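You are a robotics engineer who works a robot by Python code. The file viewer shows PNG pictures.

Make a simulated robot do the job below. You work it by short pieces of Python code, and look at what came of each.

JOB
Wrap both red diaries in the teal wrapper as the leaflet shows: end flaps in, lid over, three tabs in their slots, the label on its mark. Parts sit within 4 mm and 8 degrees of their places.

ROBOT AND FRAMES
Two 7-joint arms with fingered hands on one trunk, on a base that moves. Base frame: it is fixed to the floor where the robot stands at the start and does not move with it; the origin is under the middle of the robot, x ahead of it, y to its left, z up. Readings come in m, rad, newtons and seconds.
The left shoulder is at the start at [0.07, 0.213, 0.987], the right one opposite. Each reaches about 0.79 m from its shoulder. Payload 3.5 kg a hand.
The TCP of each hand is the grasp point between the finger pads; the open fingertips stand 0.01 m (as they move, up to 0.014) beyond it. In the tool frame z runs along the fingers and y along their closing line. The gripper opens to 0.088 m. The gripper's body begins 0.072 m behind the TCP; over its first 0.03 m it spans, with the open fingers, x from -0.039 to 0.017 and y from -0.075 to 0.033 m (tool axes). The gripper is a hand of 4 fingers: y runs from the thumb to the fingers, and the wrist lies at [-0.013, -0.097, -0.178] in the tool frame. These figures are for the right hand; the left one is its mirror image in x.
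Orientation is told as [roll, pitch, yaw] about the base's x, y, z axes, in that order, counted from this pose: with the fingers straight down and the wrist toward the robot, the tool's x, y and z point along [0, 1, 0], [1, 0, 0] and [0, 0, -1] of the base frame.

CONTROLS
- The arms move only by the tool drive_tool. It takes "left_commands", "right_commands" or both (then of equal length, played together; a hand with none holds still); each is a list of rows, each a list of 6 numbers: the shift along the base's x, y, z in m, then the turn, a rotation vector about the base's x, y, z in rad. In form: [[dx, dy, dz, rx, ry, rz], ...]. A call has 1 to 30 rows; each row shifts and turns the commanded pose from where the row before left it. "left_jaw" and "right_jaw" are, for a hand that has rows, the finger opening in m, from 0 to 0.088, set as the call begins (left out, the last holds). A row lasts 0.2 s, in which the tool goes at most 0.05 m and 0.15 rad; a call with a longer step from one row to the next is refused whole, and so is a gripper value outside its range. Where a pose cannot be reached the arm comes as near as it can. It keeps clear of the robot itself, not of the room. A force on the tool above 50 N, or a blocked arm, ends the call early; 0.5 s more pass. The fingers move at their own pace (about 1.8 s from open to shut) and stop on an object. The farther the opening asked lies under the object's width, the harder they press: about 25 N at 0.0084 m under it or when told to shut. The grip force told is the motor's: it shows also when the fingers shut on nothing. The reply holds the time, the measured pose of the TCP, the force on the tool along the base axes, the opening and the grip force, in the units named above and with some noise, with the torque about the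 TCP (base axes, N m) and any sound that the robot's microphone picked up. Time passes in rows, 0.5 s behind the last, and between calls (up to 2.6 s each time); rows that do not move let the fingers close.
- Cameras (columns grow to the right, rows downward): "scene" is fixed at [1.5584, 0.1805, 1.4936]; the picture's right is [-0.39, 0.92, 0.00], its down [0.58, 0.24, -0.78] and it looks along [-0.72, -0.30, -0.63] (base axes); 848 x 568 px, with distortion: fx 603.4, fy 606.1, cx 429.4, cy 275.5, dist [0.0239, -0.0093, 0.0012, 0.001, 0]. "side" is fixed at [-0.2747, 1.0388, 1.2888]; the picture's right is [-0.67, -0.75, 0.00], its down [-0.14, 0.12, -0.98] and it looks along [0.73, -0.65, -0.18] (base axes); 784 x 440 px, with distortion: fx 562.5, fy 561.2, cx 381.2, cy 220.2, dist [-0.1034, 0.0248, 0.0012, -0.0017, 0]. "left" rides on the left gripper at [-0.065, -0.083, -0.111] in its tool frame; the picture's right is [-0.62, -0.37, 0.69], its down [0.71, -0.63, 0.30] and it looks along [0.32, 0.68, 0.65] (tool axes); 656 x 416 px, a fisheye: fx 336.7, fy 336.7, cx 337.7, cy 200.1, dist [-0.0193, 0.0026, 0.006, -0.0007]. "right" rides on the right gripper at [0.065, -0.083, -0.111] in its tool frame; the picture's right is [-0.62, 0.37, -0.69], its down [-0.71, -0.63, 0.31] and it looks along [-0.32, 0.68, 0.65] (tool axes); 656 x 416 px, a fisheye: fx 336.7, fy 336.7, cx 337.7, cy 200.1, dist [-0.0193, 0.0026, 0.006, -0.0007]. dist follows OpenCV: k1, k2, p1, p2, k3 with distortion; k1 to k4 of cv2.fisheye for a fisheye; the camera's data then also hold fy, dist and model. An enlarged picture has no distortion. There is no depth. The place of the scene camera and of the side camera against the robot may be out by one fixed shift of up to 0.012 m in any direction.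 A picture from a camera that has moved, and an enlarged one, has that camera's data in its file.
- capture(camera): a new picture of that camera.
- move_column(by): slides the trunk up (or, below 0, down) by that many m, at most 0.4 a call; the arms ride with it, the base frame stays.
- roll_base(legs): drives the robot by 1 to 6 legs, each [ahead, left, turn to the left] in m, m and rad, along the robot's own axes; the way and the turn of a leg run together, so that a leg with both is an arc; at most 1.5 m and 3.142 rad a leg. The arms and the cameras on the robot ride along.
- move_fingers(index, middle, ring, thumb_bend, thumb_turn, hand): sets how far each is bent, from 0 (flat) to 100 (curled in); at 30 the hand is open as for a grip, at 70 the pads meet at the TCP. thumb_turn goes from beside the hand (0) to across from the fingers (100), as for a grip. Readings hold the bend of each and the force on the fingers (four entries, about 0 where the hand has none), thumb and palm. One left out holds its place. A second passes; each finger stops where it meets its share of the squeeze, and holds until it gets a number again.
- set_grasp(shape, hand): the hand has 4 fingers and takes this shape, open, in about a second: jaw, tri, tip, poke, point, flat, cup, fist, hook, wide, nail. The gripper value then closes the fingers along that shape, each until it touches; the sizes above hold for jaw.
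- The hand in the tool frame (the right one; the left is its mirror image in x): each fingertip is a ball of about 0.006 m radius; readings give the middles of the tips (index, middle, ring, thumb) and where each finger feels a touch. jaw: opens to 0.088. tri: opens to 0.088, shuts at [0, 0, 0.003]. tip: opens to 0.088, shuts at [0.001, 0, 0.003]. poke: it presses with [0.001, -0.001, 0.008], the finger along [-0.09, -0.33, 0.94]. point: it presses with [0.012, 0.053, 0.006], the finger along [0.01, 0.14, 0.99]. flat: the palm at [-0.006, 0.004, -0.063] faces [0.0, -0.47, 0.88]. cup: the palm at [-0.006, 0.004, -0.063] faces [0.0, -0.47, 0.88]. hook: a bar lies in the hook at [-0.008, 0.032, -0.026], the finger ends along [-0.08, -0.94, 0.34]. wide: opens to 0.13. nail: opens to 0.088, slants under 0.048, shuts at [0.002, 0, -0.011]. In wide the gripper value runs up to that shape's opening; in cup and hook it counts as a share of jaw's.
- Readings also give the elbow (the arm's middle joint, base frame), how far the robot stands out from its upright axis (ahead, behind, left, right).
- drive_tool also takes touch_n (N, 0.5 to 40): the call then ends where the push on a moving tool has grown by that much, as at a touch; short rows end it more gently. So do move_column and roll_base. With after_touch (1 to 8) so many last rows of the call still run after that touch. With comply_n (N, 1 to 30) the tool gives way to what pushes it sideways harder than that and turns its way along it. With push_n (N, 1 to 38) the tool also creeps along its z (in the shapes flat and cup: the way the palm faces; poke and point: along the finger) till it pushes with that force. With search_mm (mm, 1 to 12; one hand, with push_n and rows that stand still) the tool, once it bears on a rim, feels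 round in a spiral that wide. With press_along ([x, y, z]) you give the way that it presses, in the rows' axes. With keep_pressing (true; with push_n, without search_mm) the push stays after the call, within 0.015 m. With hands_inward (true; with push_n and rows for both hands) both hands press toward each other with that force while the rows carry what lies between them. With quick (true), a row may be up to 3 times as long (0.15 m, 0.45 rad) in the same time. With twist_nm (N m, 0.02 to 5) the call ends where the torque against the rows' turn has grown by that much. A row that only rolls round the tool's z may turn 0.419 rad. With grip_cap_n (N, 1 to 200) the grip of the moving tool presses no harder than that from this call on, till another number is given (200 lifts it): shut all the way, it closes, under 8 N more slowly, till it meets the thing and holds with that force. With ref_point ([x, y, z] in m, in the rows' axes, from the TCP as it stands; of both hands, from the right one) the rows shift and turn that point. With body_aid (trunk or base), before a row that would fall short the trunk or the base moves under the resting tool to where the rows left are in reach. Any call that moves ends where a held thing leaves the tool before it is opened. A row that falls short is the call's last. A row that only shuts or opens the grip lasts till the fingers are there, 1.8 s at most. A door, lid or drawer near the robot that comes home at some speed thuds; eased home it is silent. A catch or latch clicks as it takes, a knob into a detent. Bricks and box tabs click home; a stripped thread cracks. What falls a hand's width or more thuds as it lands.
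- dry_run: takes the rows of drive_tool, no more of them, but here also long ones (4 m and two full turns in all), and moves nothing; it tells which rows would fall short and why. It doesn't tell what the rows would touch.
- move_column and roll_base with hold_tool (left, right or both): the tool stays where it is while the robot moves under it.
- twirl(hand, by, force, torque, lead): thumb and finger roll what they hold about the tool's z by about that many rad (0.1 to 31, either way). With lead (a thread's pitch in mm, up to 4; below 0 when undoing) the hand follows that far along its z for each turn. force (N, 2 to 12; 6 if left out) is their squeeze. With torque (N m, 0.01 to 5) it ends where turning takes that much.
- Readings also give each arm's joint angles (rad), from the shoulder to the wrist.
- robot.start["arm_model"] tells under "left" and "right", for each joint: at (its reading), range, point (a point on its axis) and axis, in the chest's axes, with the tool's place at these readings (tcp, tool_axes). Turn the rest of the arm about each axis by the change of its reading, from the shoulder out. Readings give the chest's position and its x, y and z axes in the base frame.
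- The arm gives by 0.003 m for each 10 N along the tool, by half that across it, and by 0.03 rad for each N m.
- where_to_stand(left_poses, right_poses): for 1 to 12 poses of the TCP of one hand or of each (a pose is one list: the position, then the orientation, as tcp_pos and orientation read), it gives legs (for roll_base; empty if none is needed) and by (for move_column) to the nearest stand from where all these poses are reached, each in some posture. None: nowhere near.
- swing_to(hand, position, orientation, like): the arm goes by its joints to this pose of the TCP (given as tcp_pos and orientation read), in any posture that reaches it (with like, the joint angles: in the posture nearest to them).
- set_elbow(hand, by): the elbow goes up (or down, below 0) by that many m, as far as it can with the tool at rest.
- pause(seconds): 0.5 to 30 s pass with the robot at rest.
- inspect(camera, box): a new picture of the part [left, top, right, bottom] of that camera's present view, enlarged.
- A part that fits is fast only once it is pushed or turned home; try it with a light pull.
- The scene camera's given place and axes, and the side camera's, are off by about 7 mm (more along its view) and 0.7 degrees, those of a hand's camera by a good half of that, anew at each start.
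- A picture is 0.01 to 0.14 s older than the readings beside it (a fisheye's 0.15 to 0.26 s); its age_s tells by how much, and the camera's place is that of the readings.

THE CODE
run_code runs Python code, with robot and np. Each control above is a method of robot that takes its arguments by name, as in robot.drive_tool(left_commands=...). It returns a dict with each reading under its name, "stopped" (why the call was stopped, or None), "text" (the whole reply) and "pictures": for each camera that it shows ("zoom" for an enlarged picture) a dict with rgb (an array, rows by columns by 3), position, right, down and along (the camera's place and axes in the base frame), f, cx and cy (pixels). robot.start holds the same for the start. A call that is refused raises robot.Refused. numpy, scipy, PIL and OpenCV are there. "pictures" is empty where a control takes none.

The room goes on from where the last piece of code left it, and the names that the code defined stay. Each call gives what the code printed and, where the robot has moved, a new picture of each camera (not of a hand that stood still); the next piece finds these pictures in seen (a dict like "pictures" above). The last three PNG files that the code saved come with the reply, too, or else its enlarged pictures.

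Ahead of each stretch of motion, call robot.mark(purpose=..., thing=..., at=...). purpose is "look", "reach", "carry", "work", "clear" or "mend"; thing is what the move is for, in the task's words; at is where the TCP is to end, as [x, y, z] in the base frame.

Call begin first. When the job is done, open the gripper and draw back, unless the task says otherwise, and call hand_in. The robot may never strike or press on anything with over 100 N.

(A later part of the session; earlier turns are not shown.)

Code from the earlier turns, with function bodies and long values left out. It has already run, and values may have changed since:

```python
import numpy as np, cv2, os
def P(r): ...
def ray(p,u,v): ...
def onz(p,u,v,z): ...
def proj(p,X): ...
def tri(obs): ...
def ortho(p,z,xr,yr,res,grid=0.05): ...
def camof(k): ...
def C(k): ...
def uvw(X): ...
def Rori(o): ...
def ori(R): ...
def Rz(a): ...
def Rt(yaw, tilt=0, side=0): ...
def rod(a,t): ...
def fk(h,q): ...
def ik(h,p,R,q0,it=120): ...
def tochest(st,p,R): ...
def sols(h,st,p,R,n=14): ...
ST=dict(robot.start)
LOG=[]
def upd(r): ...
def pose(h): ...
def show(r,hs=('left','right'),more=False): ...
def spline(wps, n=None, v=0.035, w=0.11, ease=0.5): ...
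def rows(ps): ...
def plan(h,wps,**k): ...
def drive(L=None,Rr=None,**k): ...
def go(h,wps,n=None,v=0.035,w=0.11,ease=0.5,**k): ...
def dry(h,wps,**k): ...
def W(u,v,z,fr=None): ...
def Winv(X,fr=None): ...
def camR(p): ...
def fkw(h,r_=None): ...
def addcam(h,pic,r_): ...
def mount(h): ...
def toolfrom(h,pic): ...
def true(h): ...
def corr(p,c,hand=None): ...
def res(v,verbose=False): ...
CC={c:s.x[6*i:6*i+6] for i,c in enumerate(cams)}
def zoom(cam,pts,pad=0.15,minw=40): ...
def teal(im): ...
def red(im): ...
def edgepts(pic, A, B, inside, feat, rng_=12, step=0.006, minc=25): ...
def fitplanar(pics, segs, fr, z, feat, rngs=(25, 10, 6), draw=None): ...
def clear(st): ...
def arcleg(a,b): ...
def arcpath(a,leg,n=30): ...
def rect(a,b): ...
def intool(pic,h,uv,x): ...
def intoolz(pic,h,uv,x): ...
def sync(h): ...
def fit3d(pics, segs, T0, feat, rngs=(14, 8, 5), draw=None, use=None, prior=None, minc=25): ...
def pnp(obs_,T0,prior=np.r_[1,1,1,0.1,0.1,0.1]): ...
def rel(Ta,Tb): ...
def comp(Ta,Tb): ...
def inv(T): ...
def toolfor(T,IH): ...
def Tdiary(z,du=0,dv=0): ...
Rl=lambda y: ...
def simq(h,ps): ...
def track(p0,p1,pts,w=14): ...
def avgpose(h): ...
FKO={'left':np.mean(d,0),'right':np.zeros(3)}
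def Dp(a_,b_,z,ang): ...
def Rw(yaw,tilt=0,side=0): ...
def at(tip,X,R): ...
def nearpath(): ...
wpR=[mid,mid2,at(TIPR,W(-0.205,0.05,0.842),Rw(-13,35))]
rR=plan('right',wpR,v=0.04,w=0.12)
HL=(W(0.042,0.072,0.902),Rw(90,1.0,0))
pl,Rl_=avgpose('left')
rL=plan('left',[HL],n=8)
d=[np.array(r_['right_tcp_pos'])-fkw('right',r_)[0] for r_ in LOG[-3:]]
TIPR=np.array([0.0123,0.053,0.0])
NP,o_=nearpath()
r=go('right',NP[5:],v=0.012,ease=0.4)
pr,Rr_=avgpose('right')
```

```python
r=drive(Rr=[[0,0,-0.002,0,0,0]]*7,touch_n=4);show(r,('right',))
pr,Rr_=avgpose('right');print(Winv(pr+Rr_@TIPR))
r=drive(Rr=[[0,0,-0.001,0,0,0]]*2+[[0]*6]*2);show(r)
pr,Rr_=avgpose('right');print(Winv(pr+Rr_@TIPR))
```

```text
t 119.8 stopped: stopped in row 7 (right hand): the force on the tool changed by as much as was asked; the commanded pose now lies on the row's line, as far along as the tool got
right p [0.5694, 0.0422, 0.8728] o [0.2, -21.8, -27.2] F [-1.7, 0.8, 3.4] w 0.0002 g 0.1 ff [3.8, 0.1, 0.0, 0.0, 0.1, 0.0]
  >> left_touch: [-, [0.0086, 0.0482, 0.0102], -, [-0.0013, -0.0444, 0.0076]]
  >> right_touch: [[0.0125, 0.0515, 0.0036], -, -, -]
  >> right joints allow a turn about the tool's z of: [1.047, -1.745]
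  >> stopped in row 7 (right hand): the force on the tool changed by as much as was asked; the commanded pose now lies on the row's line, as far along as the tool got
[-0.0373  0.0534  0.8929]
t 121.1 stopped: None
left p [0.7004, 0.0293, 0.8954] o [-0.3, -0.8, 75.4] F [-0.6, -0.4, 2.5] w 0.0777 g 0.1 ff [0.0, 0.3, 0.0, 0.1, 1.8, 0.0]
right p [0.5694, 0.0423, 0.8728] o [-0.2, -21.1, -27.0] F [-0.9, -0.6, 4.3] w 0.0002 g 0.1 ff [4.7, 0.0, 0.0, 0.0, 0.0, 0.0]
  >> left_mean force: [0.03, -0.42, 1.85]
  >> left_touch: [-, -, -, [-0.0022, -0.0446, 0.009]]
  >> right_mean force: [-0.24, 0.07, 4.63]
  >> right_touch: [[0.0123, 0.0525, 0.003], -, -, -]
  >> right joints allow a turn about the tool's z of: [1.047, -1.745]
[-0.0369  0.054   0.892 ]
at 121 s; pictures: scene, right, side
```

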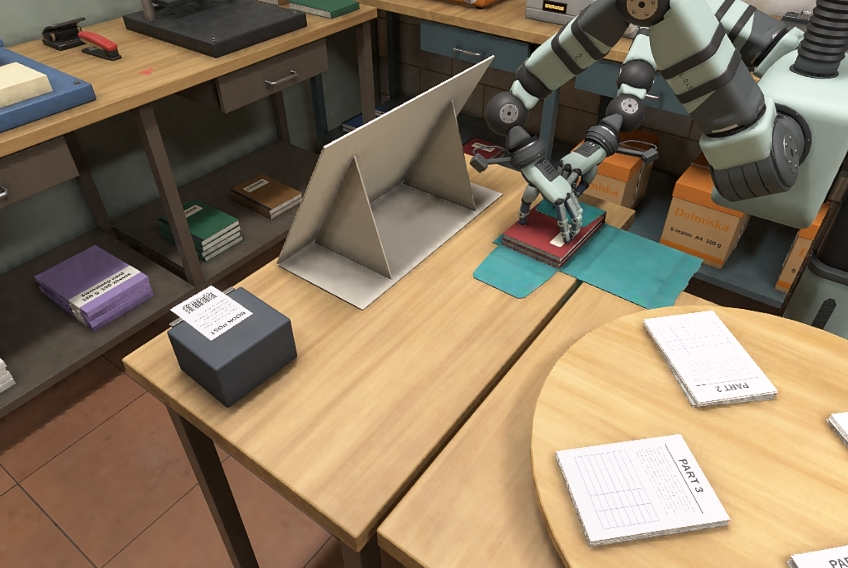

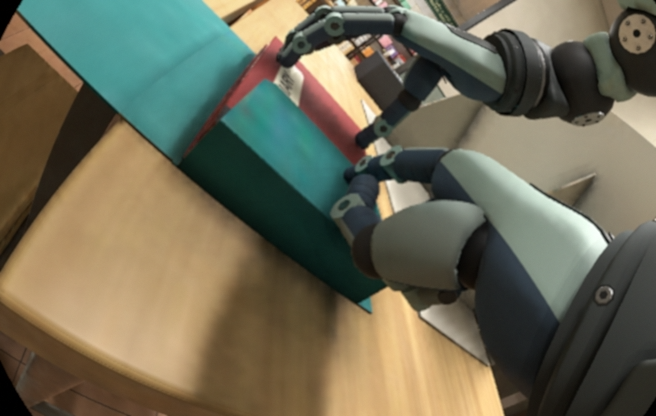

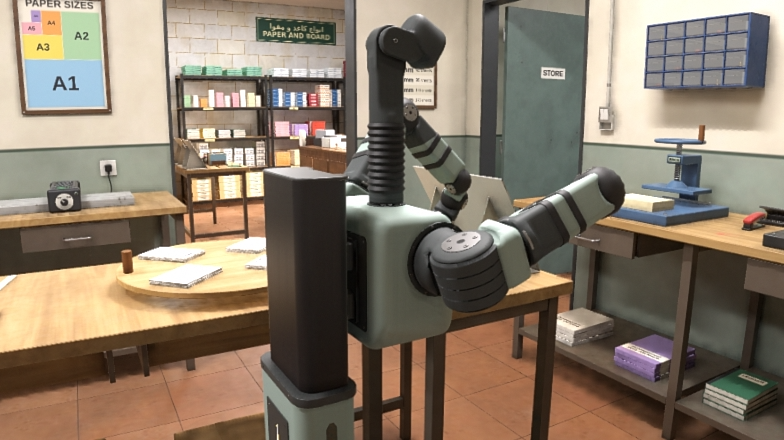

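```python
zs=zoom('scene',[W(u,v,z) for u in(-0.10,-0.01) for v in(0.09,0.16) for z in(0.86,0.90)],0.05)
zr=corr(P(robot.inspect(camera='right',box=[150,60,290,200])),CC['right'])
zl=corr(P(robot.inspect(camera='left',box=[330,20,656,380])),CC['left'])
print(proj(zs,[W(-0.088,0.1304,0.8627),W(-0.088,0.1304,0.889)]),proj(zr,[W(-0.088,0.1304,0.8627),W(-0.088,0.1304,0.889)]))
```

```text
[[518.19337573 290.43321089]
 [544.44113238 169.18501574]] [[193.50291592 508.2367676 ]
 [371.78401327 343.61294433]]
at 121 s; pictures: 292_zoom.png, 293_zoom.png, 294_zoom.png
```

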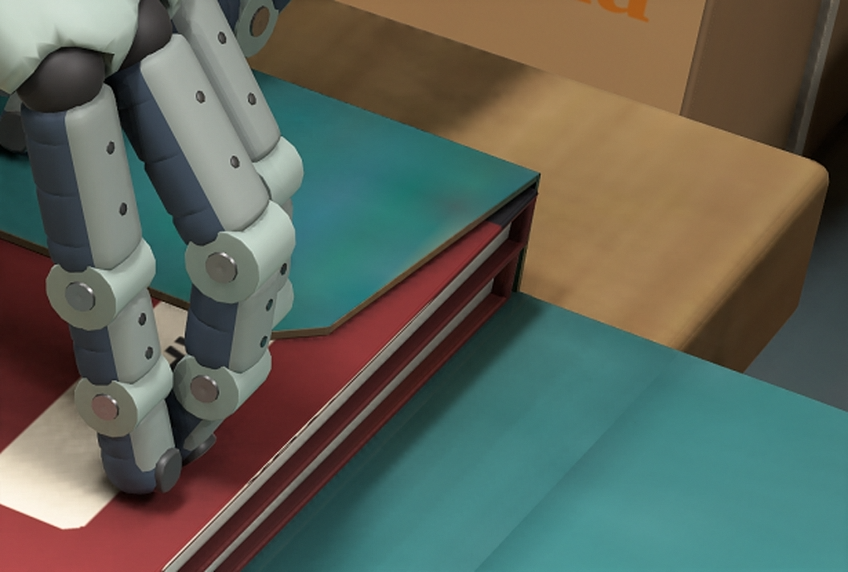

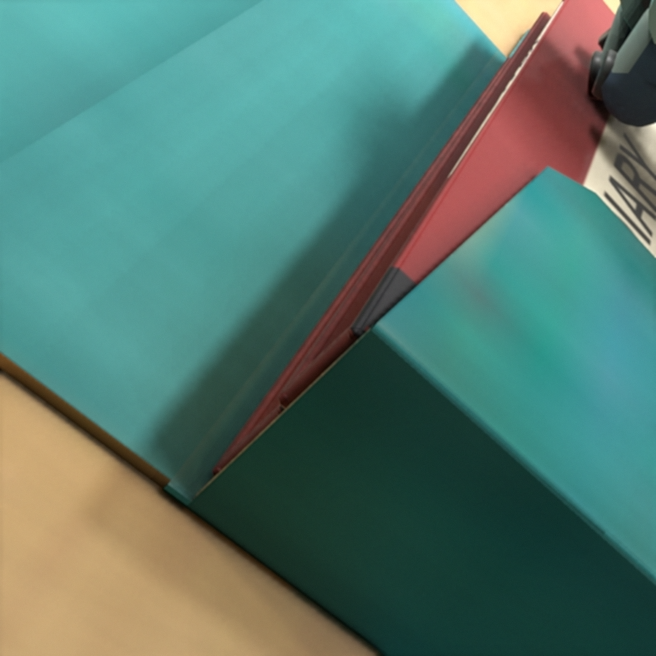

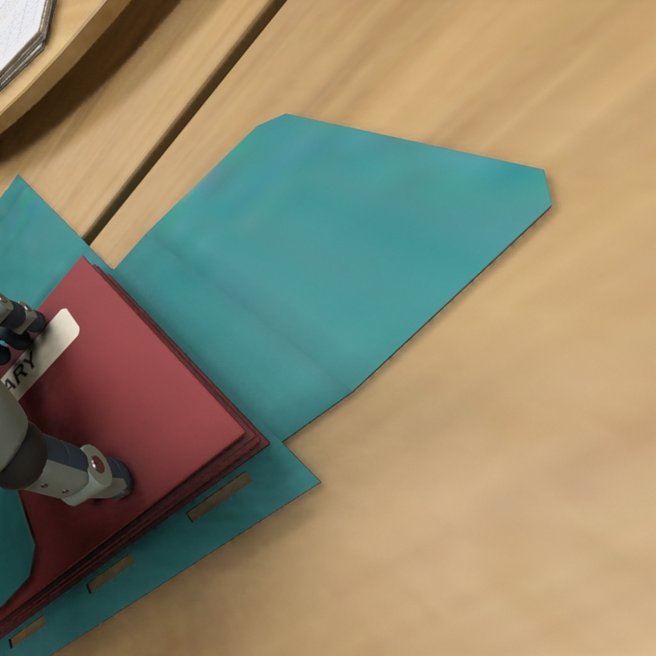

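```python
robot.mark(purpose='reach',thing='far end flap',at=W(0.18,0.08,0.875).tolist())
r=drive(L=[[0,0,0.006,0,0,0],[0,0,0.012,0,0,0],[0,0,0.012,0,0,0]],Rr=[[0,0,0.003,0,0,0]]*3);show(r)
r=upd(robot.move_column(by=0.21,hold_tool='both'));show(r,more=True)
pr,Rr_=avgpose('right');print(Winv(pr+Rr_@TIPR))
```

```text
t 122.2 stopped: None
left p [0.7002, 0.0287, 0.9244] o [-0.3, -1.0, 75.3] F [0.2, 0.5, 0.3] w 0.0803 g 0.0 ff [0.0, 0.1, 0.0, 0.0, 0.1, 0.0]
right p [0.571, 0.0436, 0.8776] o [-0.1, -20.7, -27.1] F [-0.2, -0.4, 1.4] w 0.0805 g 0.0 ff [1.2, 0.0, 0.0, 0.0, 0.0, 0.0]
  >> right_touch: [[0.0109, 0.0477, 0.0048], -, -, -]
  >> left joints allow a turn about the tool's z of: [1.745, -0.873]
  >> right joints allow a turn about the tool's z of: [1.047, -1.745]
t 125.8 stopped: None
left p [0.701, 0.0294, 0.9238] o [-0.3, -1.0, 75.3] F [0.7, 0.3, -0.2] w 0.0802 g 0.0 ff [0.1, 0.0, 0.0, 0.0, 0.0, 0.1]
   q [2.056, 0.358, 0.141, 1.789, 0.646, -0.838, 2.585] el [0.6906, 0.0395, 1.3667] 
   tips [[-0.005, 0.0452, 0.0031], [0.0093, 0.0462, 0.0037], [0.0225, 0.046, -0.0005], [0.0, -0.0469, 0.0021]] [33.0, 33.0, 34.0, 34.0, 98.0]
right p [0.5714, 0.0432, 0.8773] o [-0.1, -20.7, -26.9] F [0.7, 0.2, 1.5] w 0.0805 g 0.0 ff [0.7, 0.1, 0.0, 0.0, 0.0, 0.0]
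   q [1.433, -0.04, 0.794, 1.679, -0.232, 0.436, -1.562] el [0.2017, 0.1141, 1.2037] 
   tips [[0.0123, 0.0536, -0.0004], [-0.0077, -0.0055, -0.0484], [-0.0213, -0.0083, -0.0523], [0.0152, 0.0264, -0.0218]] [29.0, 100.0, 100.0, 99.0, 87.0]
  >> right_touch: [[0.0121, 0.0509, 0.0043], -, -, -]
base [0.4567, 0.4274, -1.783] chest [0.4559, 0.4213, 1.2628] [0.497, 0.265, 0.403, 0.275]
[-0.0367  0.0533  0.8975]
at 126 s; pictures: scene, right, left, side
```

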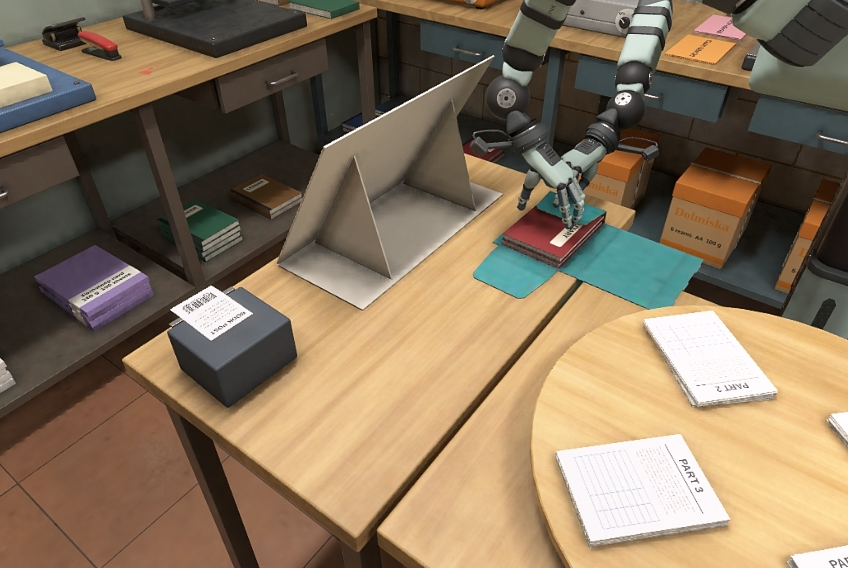

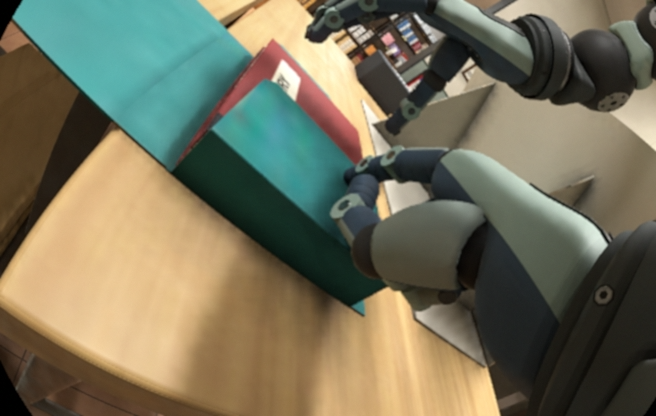

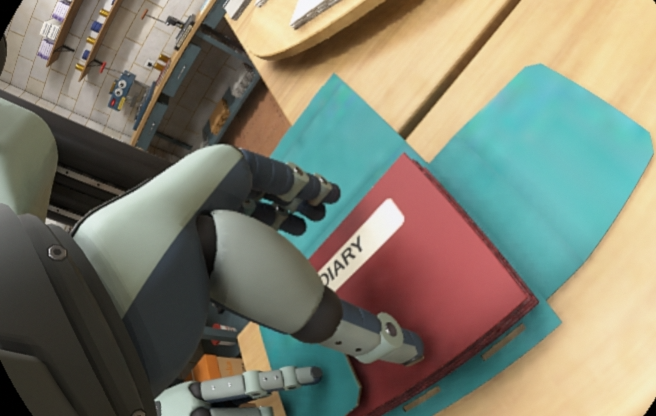

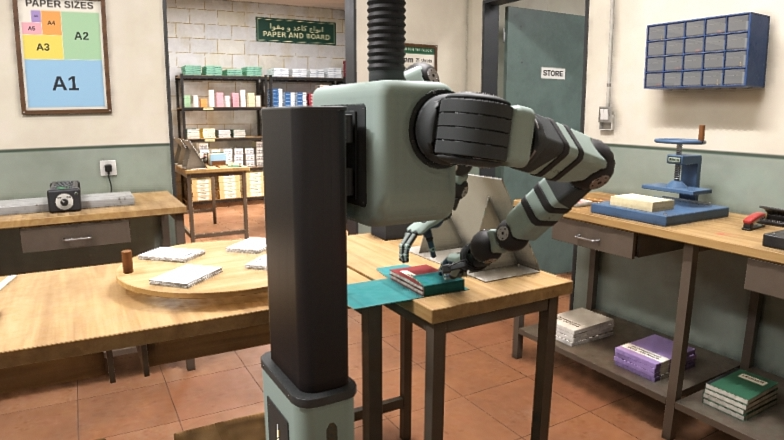

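```python
r=upd(robot.set_grasp(shape='nail',hand='left'));show(r,('left',),True)
pl,Rl_=avgpose('left');ST['left_tcp_pos']=pl.tolist()
wp=[(W(0.11,0.078,0.925),Rw(50)),(W(0.178,0.08,0.895),Rw(0))]
rL=plan('left',wp,v=0.03,w=0.13);print(len(rL))
rR=[[0,0,-0.0035,0,0,0]]*2+[[0,0,-0.002,0,0,0]]*2
rr=robot.dry_run(left_commands=rL);print(rr['text'])
if rr['text'].startswith('every'):
    r=drive(L=rL,Rr=rR,left_jaw=0.036);show(r,more=True)
    pl,Rl_=avgpose('left');tw=pl+np.array(ST['left_fingertips'])@Rl_.T;print([Winv(x) for x in tw])
    zs=zoom('scene',[tw[0]+[0,0,-0.03],tw[3]+[0,0,0.05],tw[0]+[0,0.05,0.04],tw[0]+[0,-0.05,0.04]],0.1)
    zd=zoom('side',[tw[0]+[0,0,-0.03],tw[3]+[0,0,0.05]],0.3,60)
    zl=zoom('left',[tw[0],tw[3]],1.0,130)
```

```text
t 126.7 stopped: None
left p [0.701, 0.0295, 0.9243] o [-0.3, -1.0, 75.3] F [0.4, 0.2, -0.1] w 0.0781 g 0.0 ff [0.0, 0.0, 0.0, 0.0, 0.0, 0.0]
   q [2.058, 0.358, 0.141, 1.791, 0.646, -0.84, 2.583] el [0.6919, 0.0374, 1.3667] 
   tips [[0.0002, 0.0489, 0.0021], [0.0076, -0.0025, -0.0364], [0.0223, -0.0062, -0.0435], [0.0003, -0.049, 0.0014]] [31.0, 91.0, 93.0, 34.0, 98.0]
  >> right_touch: [[0.0116, 0.0505, 0.0052], -, -, -]
base [0.4567, 0.4274, -1.783] chest [0.4559, 0.4212, 1.2628] [0.497, 0.265, 0.403, 0.275]
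15
every row is in reach
left fingertips at the last pose, as now bent (base frame): [[0.881, -0.01, 0.893], [0.833, 0.011, 0.934], [0.833, 0.024, 0.941], [0.785, 0.015, 0.894]]
t 131.2 stopped: None
left p [0.8326, 0.0017, 0.8945] o [0.2, 0.0, -14.4] F [0.0, 1.6, -0.6] w 0.0353 g 0.2 ff [0.0, 0.0, 0.0, 0.0, 0.0, 0.1]
   q [1.981, 0.197, -0.298, 2.087, 0.435, 0.298, 1.342] el [0.6563, 0.031, 1.3521] 
   tips [[-0.0006, 0.0244, -0.01], [0.0079, -0.0035, -0.0384], [0.0194, -0.0056, -0.046], [-0.0007, -0.0239, -0.0113]] [62.0, 93.0, 95.0, 42.0, 100.0]
right p [0.5725, 0.0429, 0.8713] o [0.0, -21.7, -27.2] F [-0.4, 0.7, 8.6] w 0.0002 g 0.0 ff [9.0, 0.1, 0.1, 0.1, 0.0, 0.0]
   q [1.405, -0.045, 0.778, 1.649, -0.272, 0.422, -1.581] el [0.2068, 0.1149, 1.1932] 
   tips [[0.0123, 0.0536, -0.0004], [-0.0077, -0.0055, -0.0484], [-0.0213, -0.0083, -0.0523], [0.0154, 0.0257, -0.0226]] [28.0, 100.0, 100.0, 99.0, 87.0]
  >> right_touch: [[0.0119, 0.0516, 0.003], -, -, -]
  >> left joints allow a turn about the tool's z of: [4.712, -2.967]
  >> right joints allow a turn about the tool's z of: [1.745, -1.571]
base [0.4567, 0.4274, -1.783] chest [0.4568, 0.423, 1.2629] [0.419, 0.265, 0.514, 0.275]
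[array([0.2011, 0.0784, 0.9056]), array([0.1731, 0.0866, 0.934 ]), array([0.1708, 0.0981, 0.9416]), array([0.1528, 0.0779, 0.9068])]
at 131 s; pictures: scene, right, left, side, 305_zoom.png, 307_zoom.png, 309_zoom.png
```

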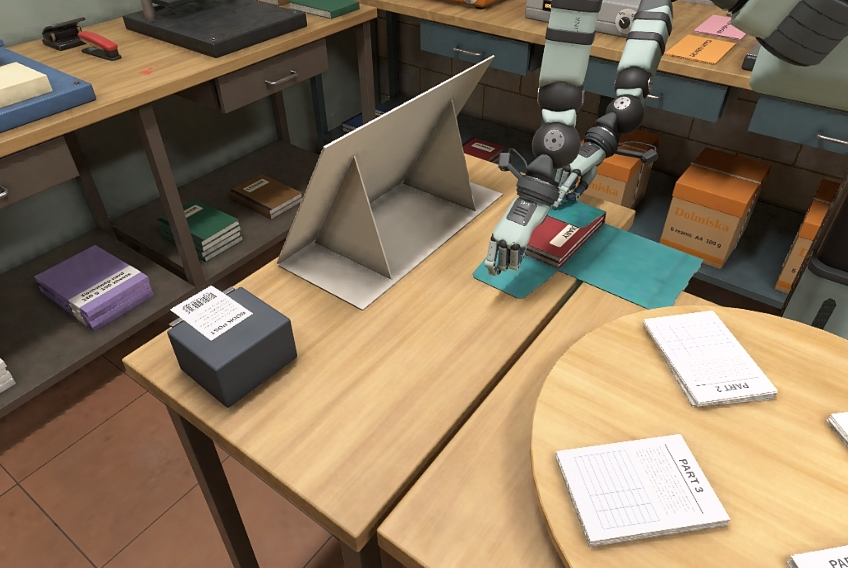

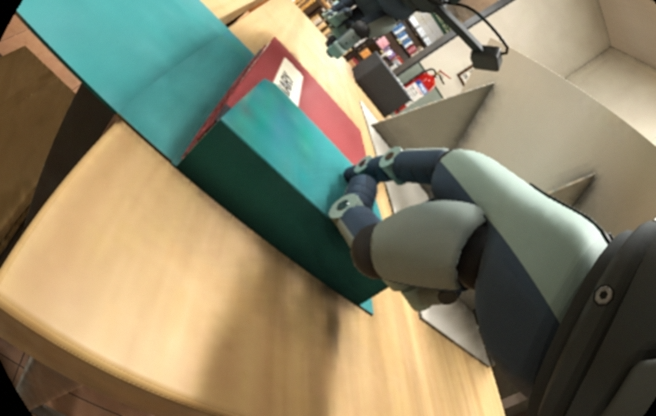

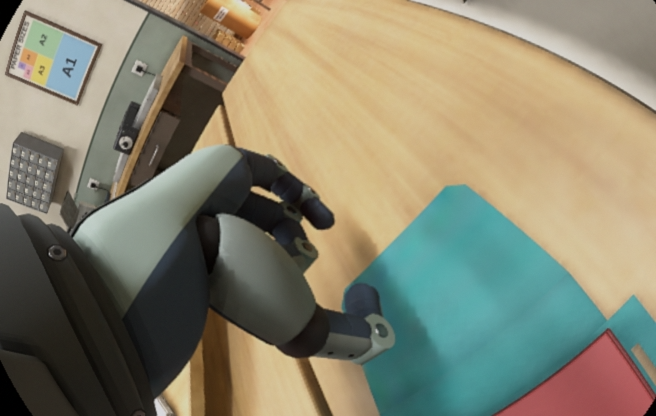

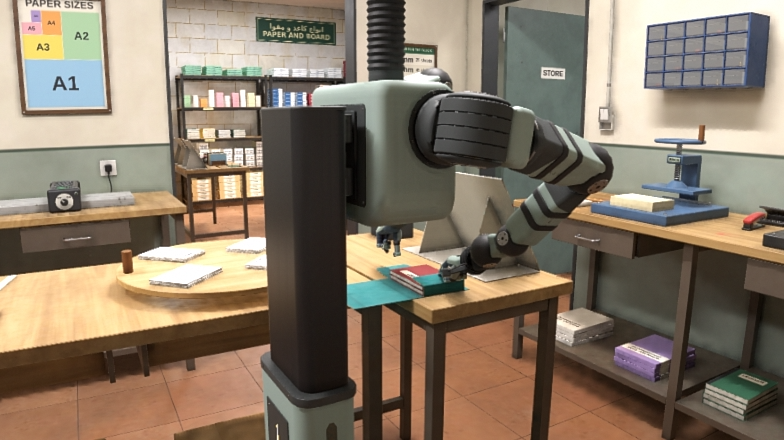

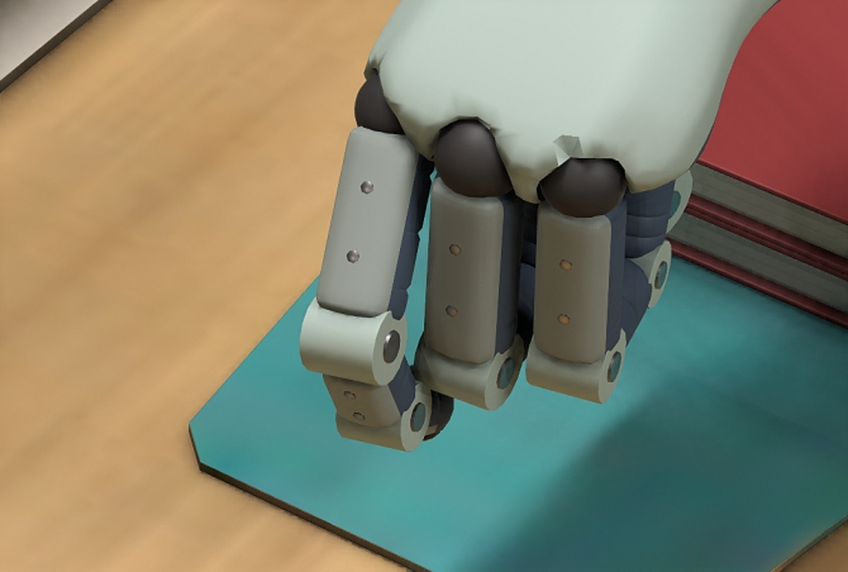

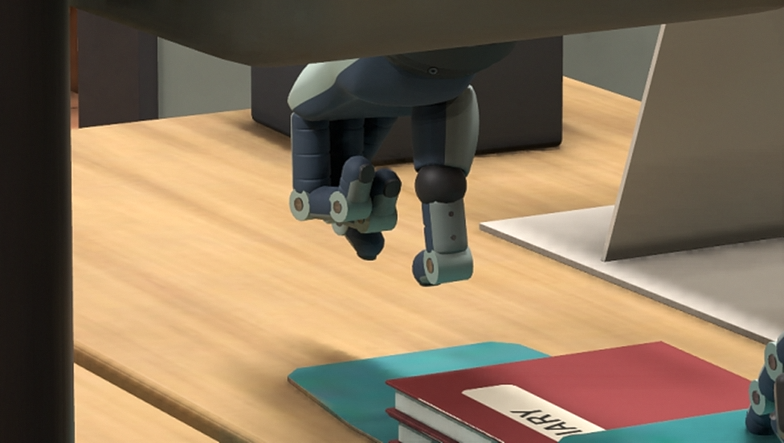

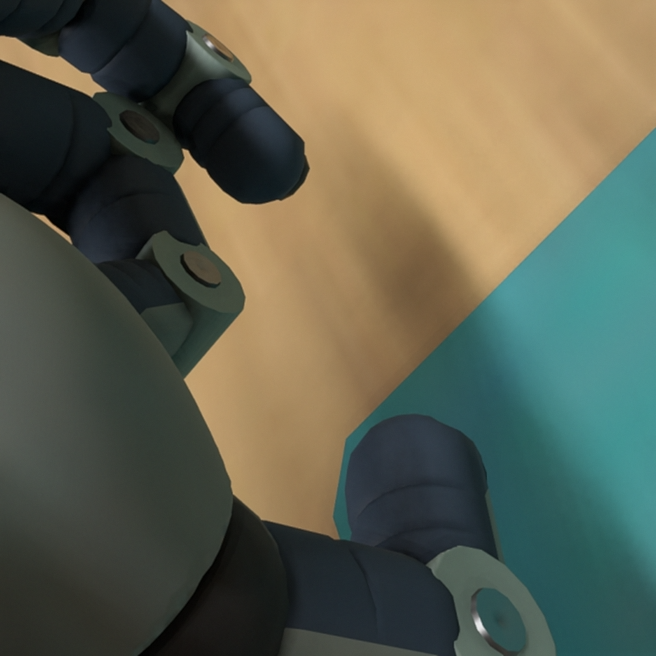

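```python
r=upd(robot.move_fingers(thumb_bend=10,thumb_turn=10,hand='left'));show(r,('left',),True)
pl,Rl_=avgpose('left');tw=pl+np.array(ST['left_fingertips'])@Rl_.T;print([Winv(x) for x in tw])
zd=zoom('side',[tw[0]+[0,0,-0.02],tw[0]+[0,0,0.04]],0.3,50)
zl=zoom('left',[tw[0]],1.0,70)
zs=zoom('scene',[tw[0]+[0,0,-0.03],tw[3]+[0,0,0.05],tw[0]+[0,0.05,0.04],tw[0]+[0,-0.05,0.04]],0.1)
```

```text
t 132.5 stopped: None
left p [0.8329, 0.0016, 0.8944] o [0.2, 0.0, -14.4] F [0.3, -0.1, -0.2] w 0.0551 g 0.0 ff [0.0, 0.0, 0.0, 0.0, 0.1, 0.0]
   q [1.981, 0.197, -0.298, 2.087, 0.435, 0.298, 1.342] el [0.6563, 0.031, 1.3521] 
   tips [[-0.0006, 0.0244, -0.01], [0.0079, -0.0035, -0.0384], [0.0194, -0.0056, -0.046], [-0.006, -0.0444, -0.004]] [62.0, 93.0, 95.0, 18.0, 100.0]
  >> left_mean force: [0.09, -0.1, -0.14]
  >> right_mean force: [0.03, -0.18, 8.68]
  >> right_touch: [[0.0124, 0.0509, 0.0032], -, -, [0.0139, 0.0073, -0.0162]]
base [0.4567, 0.4274, -1.783] chest [0.4571, 0.4228, 1.2629] [0.419, 0.265, 0.514, 0.275]
[array([0.2014, 0.0784, 0.9055]), array([0.1734, 0.0865, 0.9339]), array([0.1711, 0.098 , 0.9415]), array([0.1326, 0.0724, 0.8994])]
at 132 s; pictures: scene, right, left, side, 314_zoom.png, 316_zoom.png, 318_zoom.png
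```

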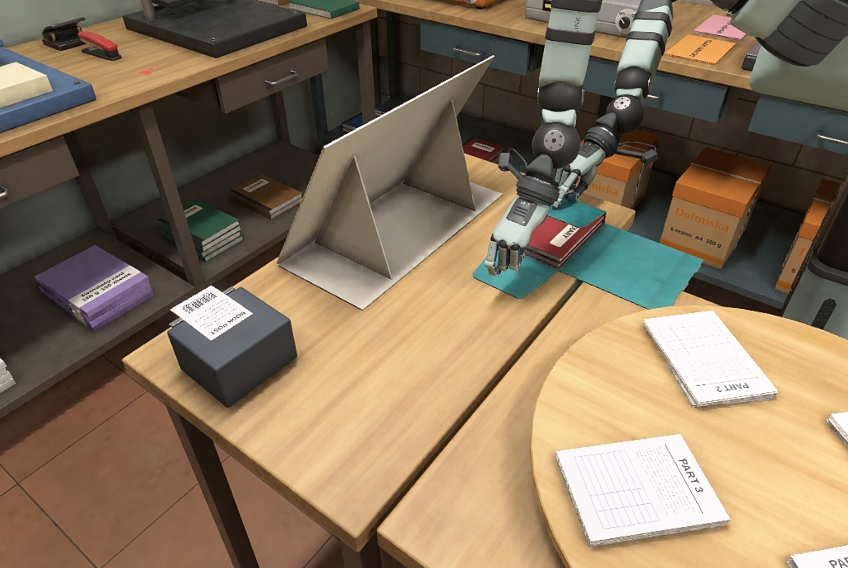

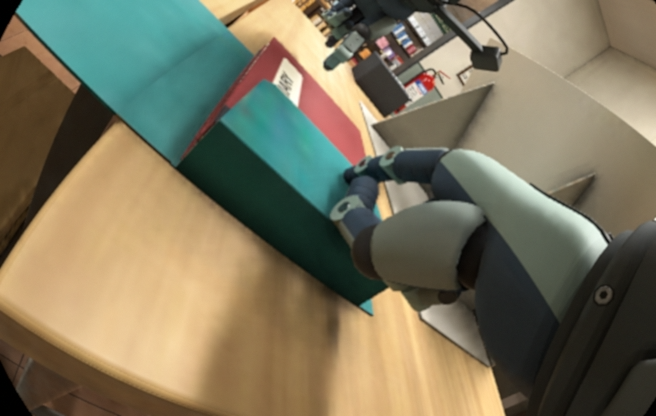

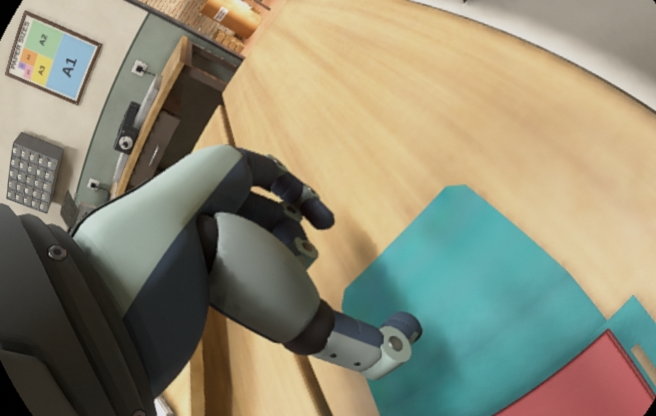

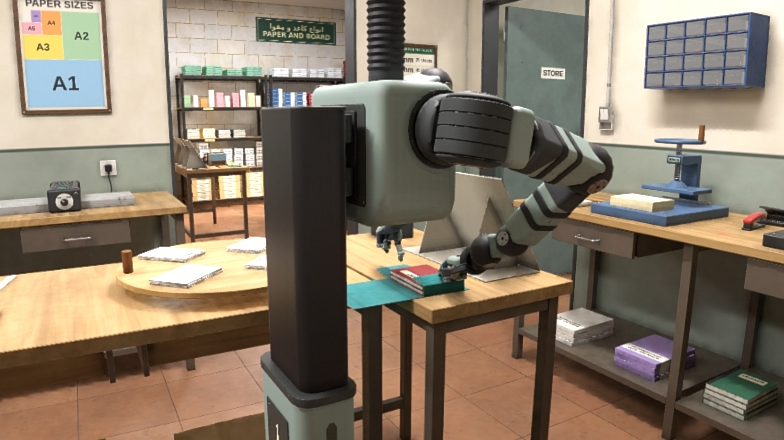

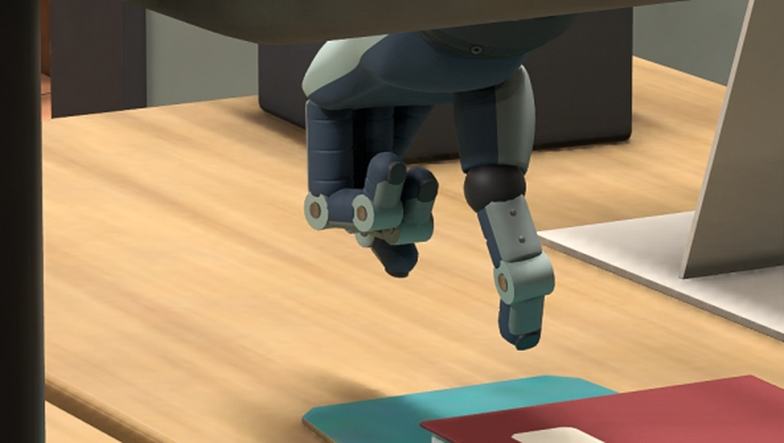

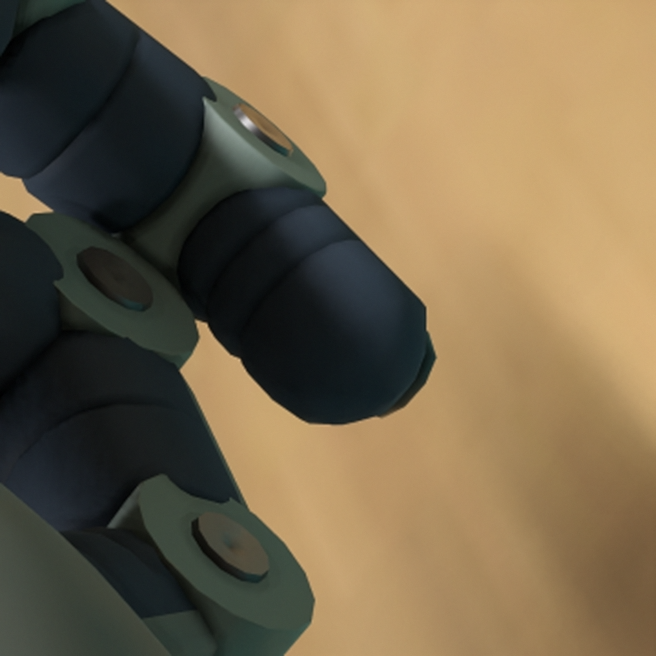

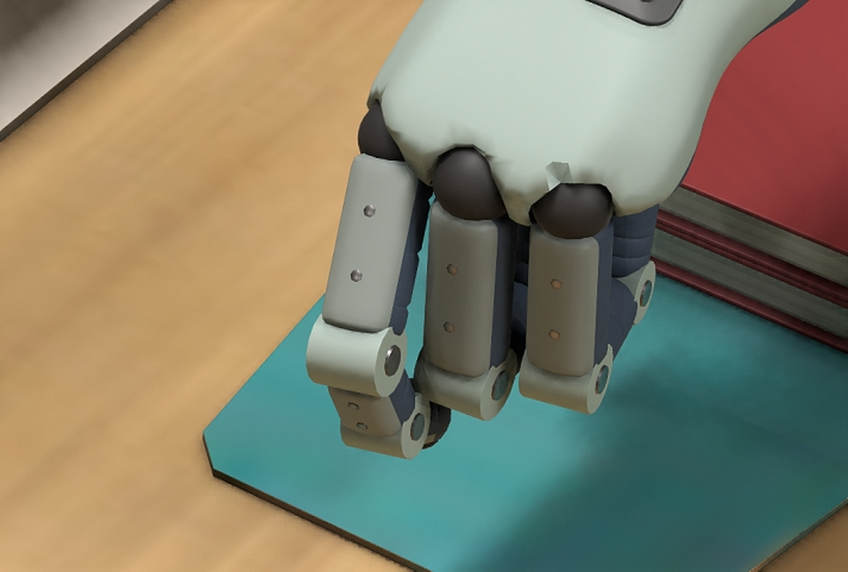

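```python
ST['left_tcp_pos']=pl.tolist()
r=go('left',[(W(0.176,0.08,0.884),Rw(0))],n=5);show(r,('left',),True)
```

```text
t 134.0 stopped: None
left p [0.8336, 0.0032, 0.8835] o [-0.4, 0.2, -14.9] F [0.2, 1.0, -0.5] w 0.0731 g 0.0 ff [0.0, 0.0, 0.0, 0.0, 0.0, 0.0]
   q [1.939, 0.208, -0.29, 2.07, 0.431, 0.332, 1.351] el [0.6589, 0.0246, 1.3388] 
   tips [[-0.0006, 0.0244, -0.01], [0.0079, -0.0035, -0.0384], [0.0194, -0.0056, -0.046], [-0.0213, -0.0607, -0.0051]] [62.0, 93.0, 95.0, 18.0, 82.0]
  >> right_touch: [[0.0124, 0.0513, 0.003], -, -, -]
  >> left joints allow a turn about the tool's z of: [4.712, -2.967]
base [0.4567, 0.4274, -1.783] chest [0.4569, 0.4229, 1.2629] [0.419, 0.265, 0.514, 0.275]
at 134 s; pictures: scene, left, side
```

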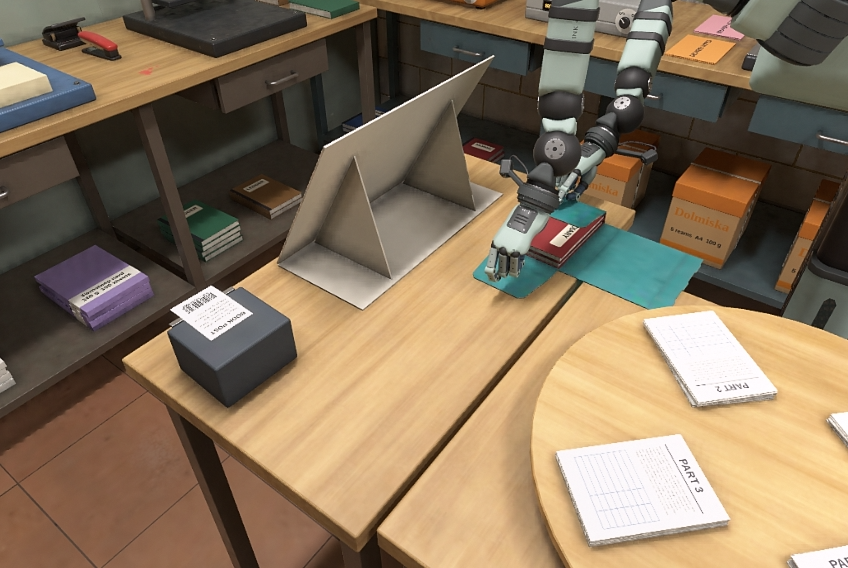

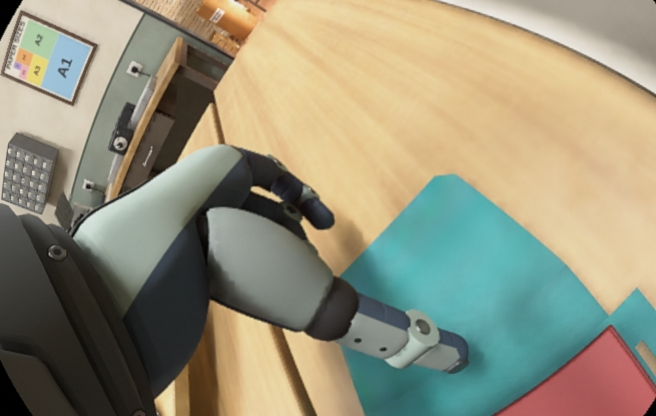

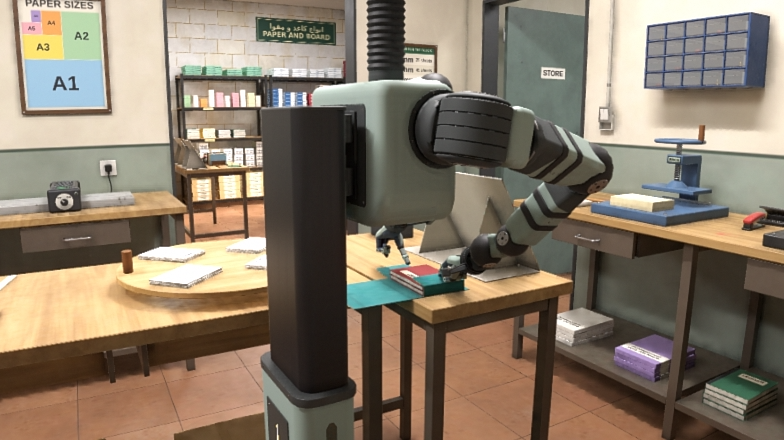

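```python
r=upd(robot.pause(seconds=3));show(r,('left',),True)
```

```text
t 137.0 stopped: None
left p [0.8337, 0.0032, 0.8837] o [-0.4, 0.2, -14.9] F [0.5, -0.7, -0.4] w 0.0931 g 0.0 ff [0.0, 0.0, 0.1, 0.0, 0.0, 0.0]
   q [1.939, 0.208, -0.29, 2.07, 0.429, 0.332, 1.351] el [0.6587, 0.0276, 1.34] 
   tips [[-0.0006, 0.0244, -0.01], [0.0079, -0.0035, -0.0384], [0.0194, -0.0056, -0.046], [-0.0712, -0.0543, -0.0343]] [62.0, 93.0, 95.0, 6.0, 40.0]
  >> left_mean force: [-0.04, -0.13, 0.07]
  >> right_mean force: [0.3, -0.12, 8.81]
  >> right_touch: [[0.0116, 0.0511, 0.0027], -, -, -]
base [0.4567, 0.4274, -1.783] chest [0.4569, 0.423, 1.2629] [0.419, 0.265, 0.514, 0.275]
at 137 s; pictures: scene, right, left, side
```

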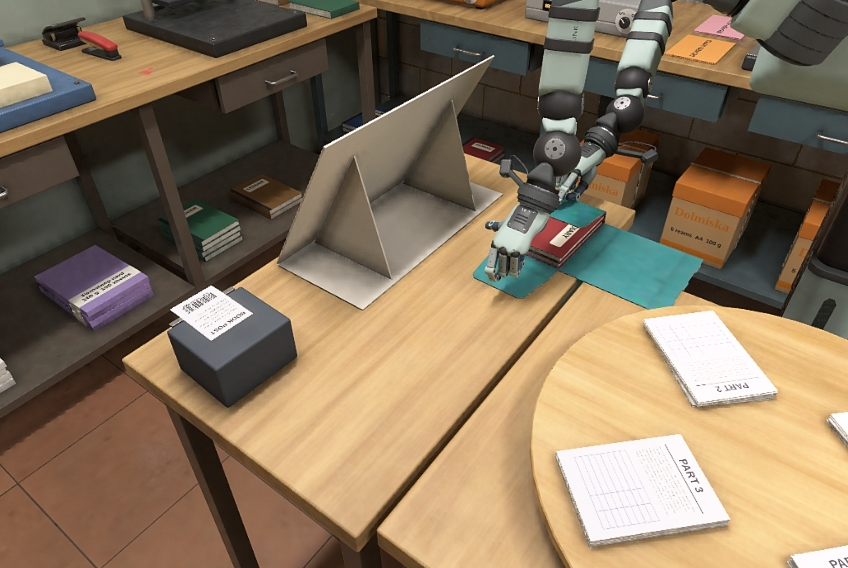

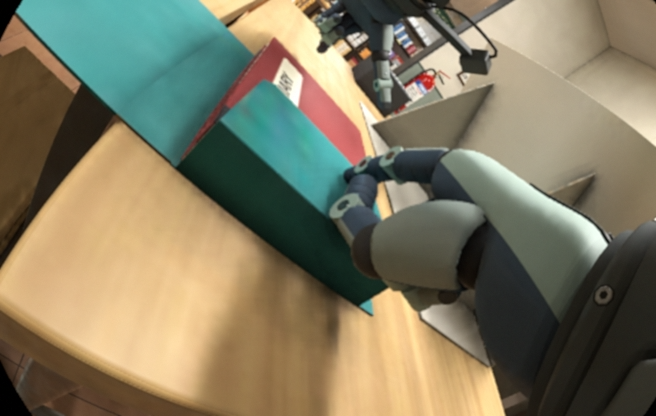

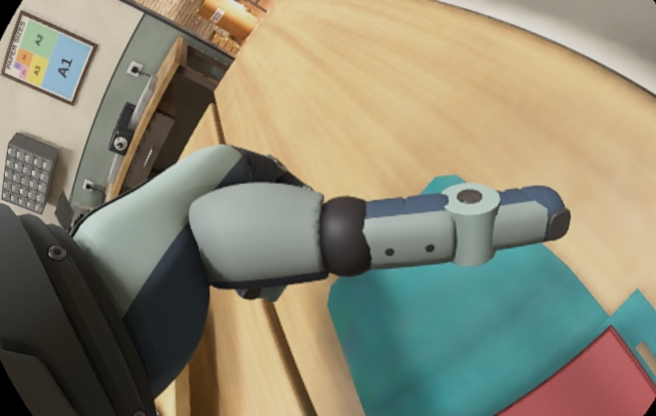

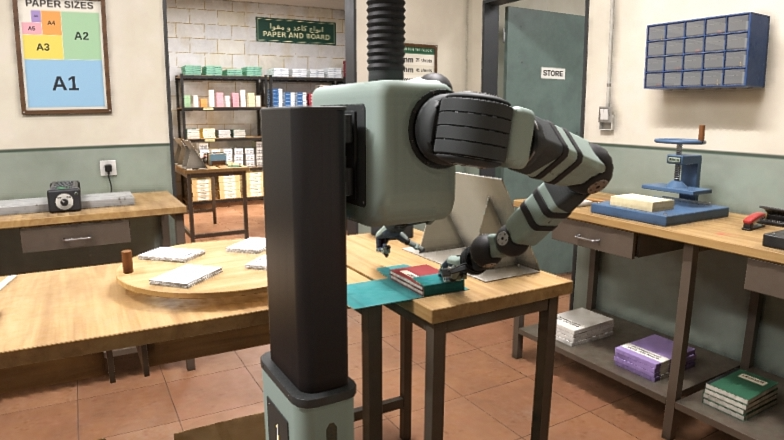

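```python
TIPL=np.array([-0.0006,0.0244,-0.010])
r=drive(L=[[0,0,-0.005,0,0,0]]*4+[[0,0,-0.0015,0,0,0]]*7,touch_n=2.5);show(r,('left',),True)
pl,Rl_=avgpose('left');print(Winv(pl+Rl_@TIPL))
tip=pl+Rl_@TIPL
zs=zoom('scene',[tip+[0,0.02,-0.01],tip+[0,-0.02,0.02]],0.1,60)
zd=zoom('side',[tip+[0,0,-0.02],tip+[0,0,0.02]],0.3,50)
zl=zoom('left',[tip],1.0,90)
```

```text
t 140.0 stopped: stopped in row 11 (left hand): the force on the tool changed by as much as was asked; the commanded pose now lies on the row's line, as far along as the tool got
left p [0.8342, 0.0019, 0.8562] o [-0.4, 0.2, -14.9] F [0.0, 0.1, -0.2] w 0.1051 g 0.2 ff [0.5, 0.0, 0.0, 0.0, 0.0, 0.0]
   q [1.843, 0.216, -0.262, 2.002, 0.44, 0.347, 1.381] el [0.6579, 0.0221, 1.3107] 
   tips [[-0.0005, 0.0244, -0.0112], [0.0079, -0.0035, -0.0384], [0.0194, -0.0056, -0.046], [-0.088, -0.041, -0.0622]] [62.0, 93.0, 95.0, 11.0, 10.0]
  >> left_touch: [[-0.0042, 0.0217, -0.004], -, -, -]
  >> right_touch: [[0.0113, 0.0486, 0.0049], -, -, -]
  >> left joints allow a turn about the tool's z of: [4.887, -2.967]
  >> stopped in row 11 (left hand): the force on the tool changed by as much as was asked; the commanded pose now lies on the row's line, as far along as the tool got
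base [0.4567, 0.4274, -1.783] chest [0.4572, 0.4225, 1.2628] [0.43, 0.265, 0.514, 0.275]
[0.2018 0.0796 0.8665]
at 140 s; pictures: scene, right, left, side, 327_zoom.png, 329_zoom.png, 331_zoom.png
```

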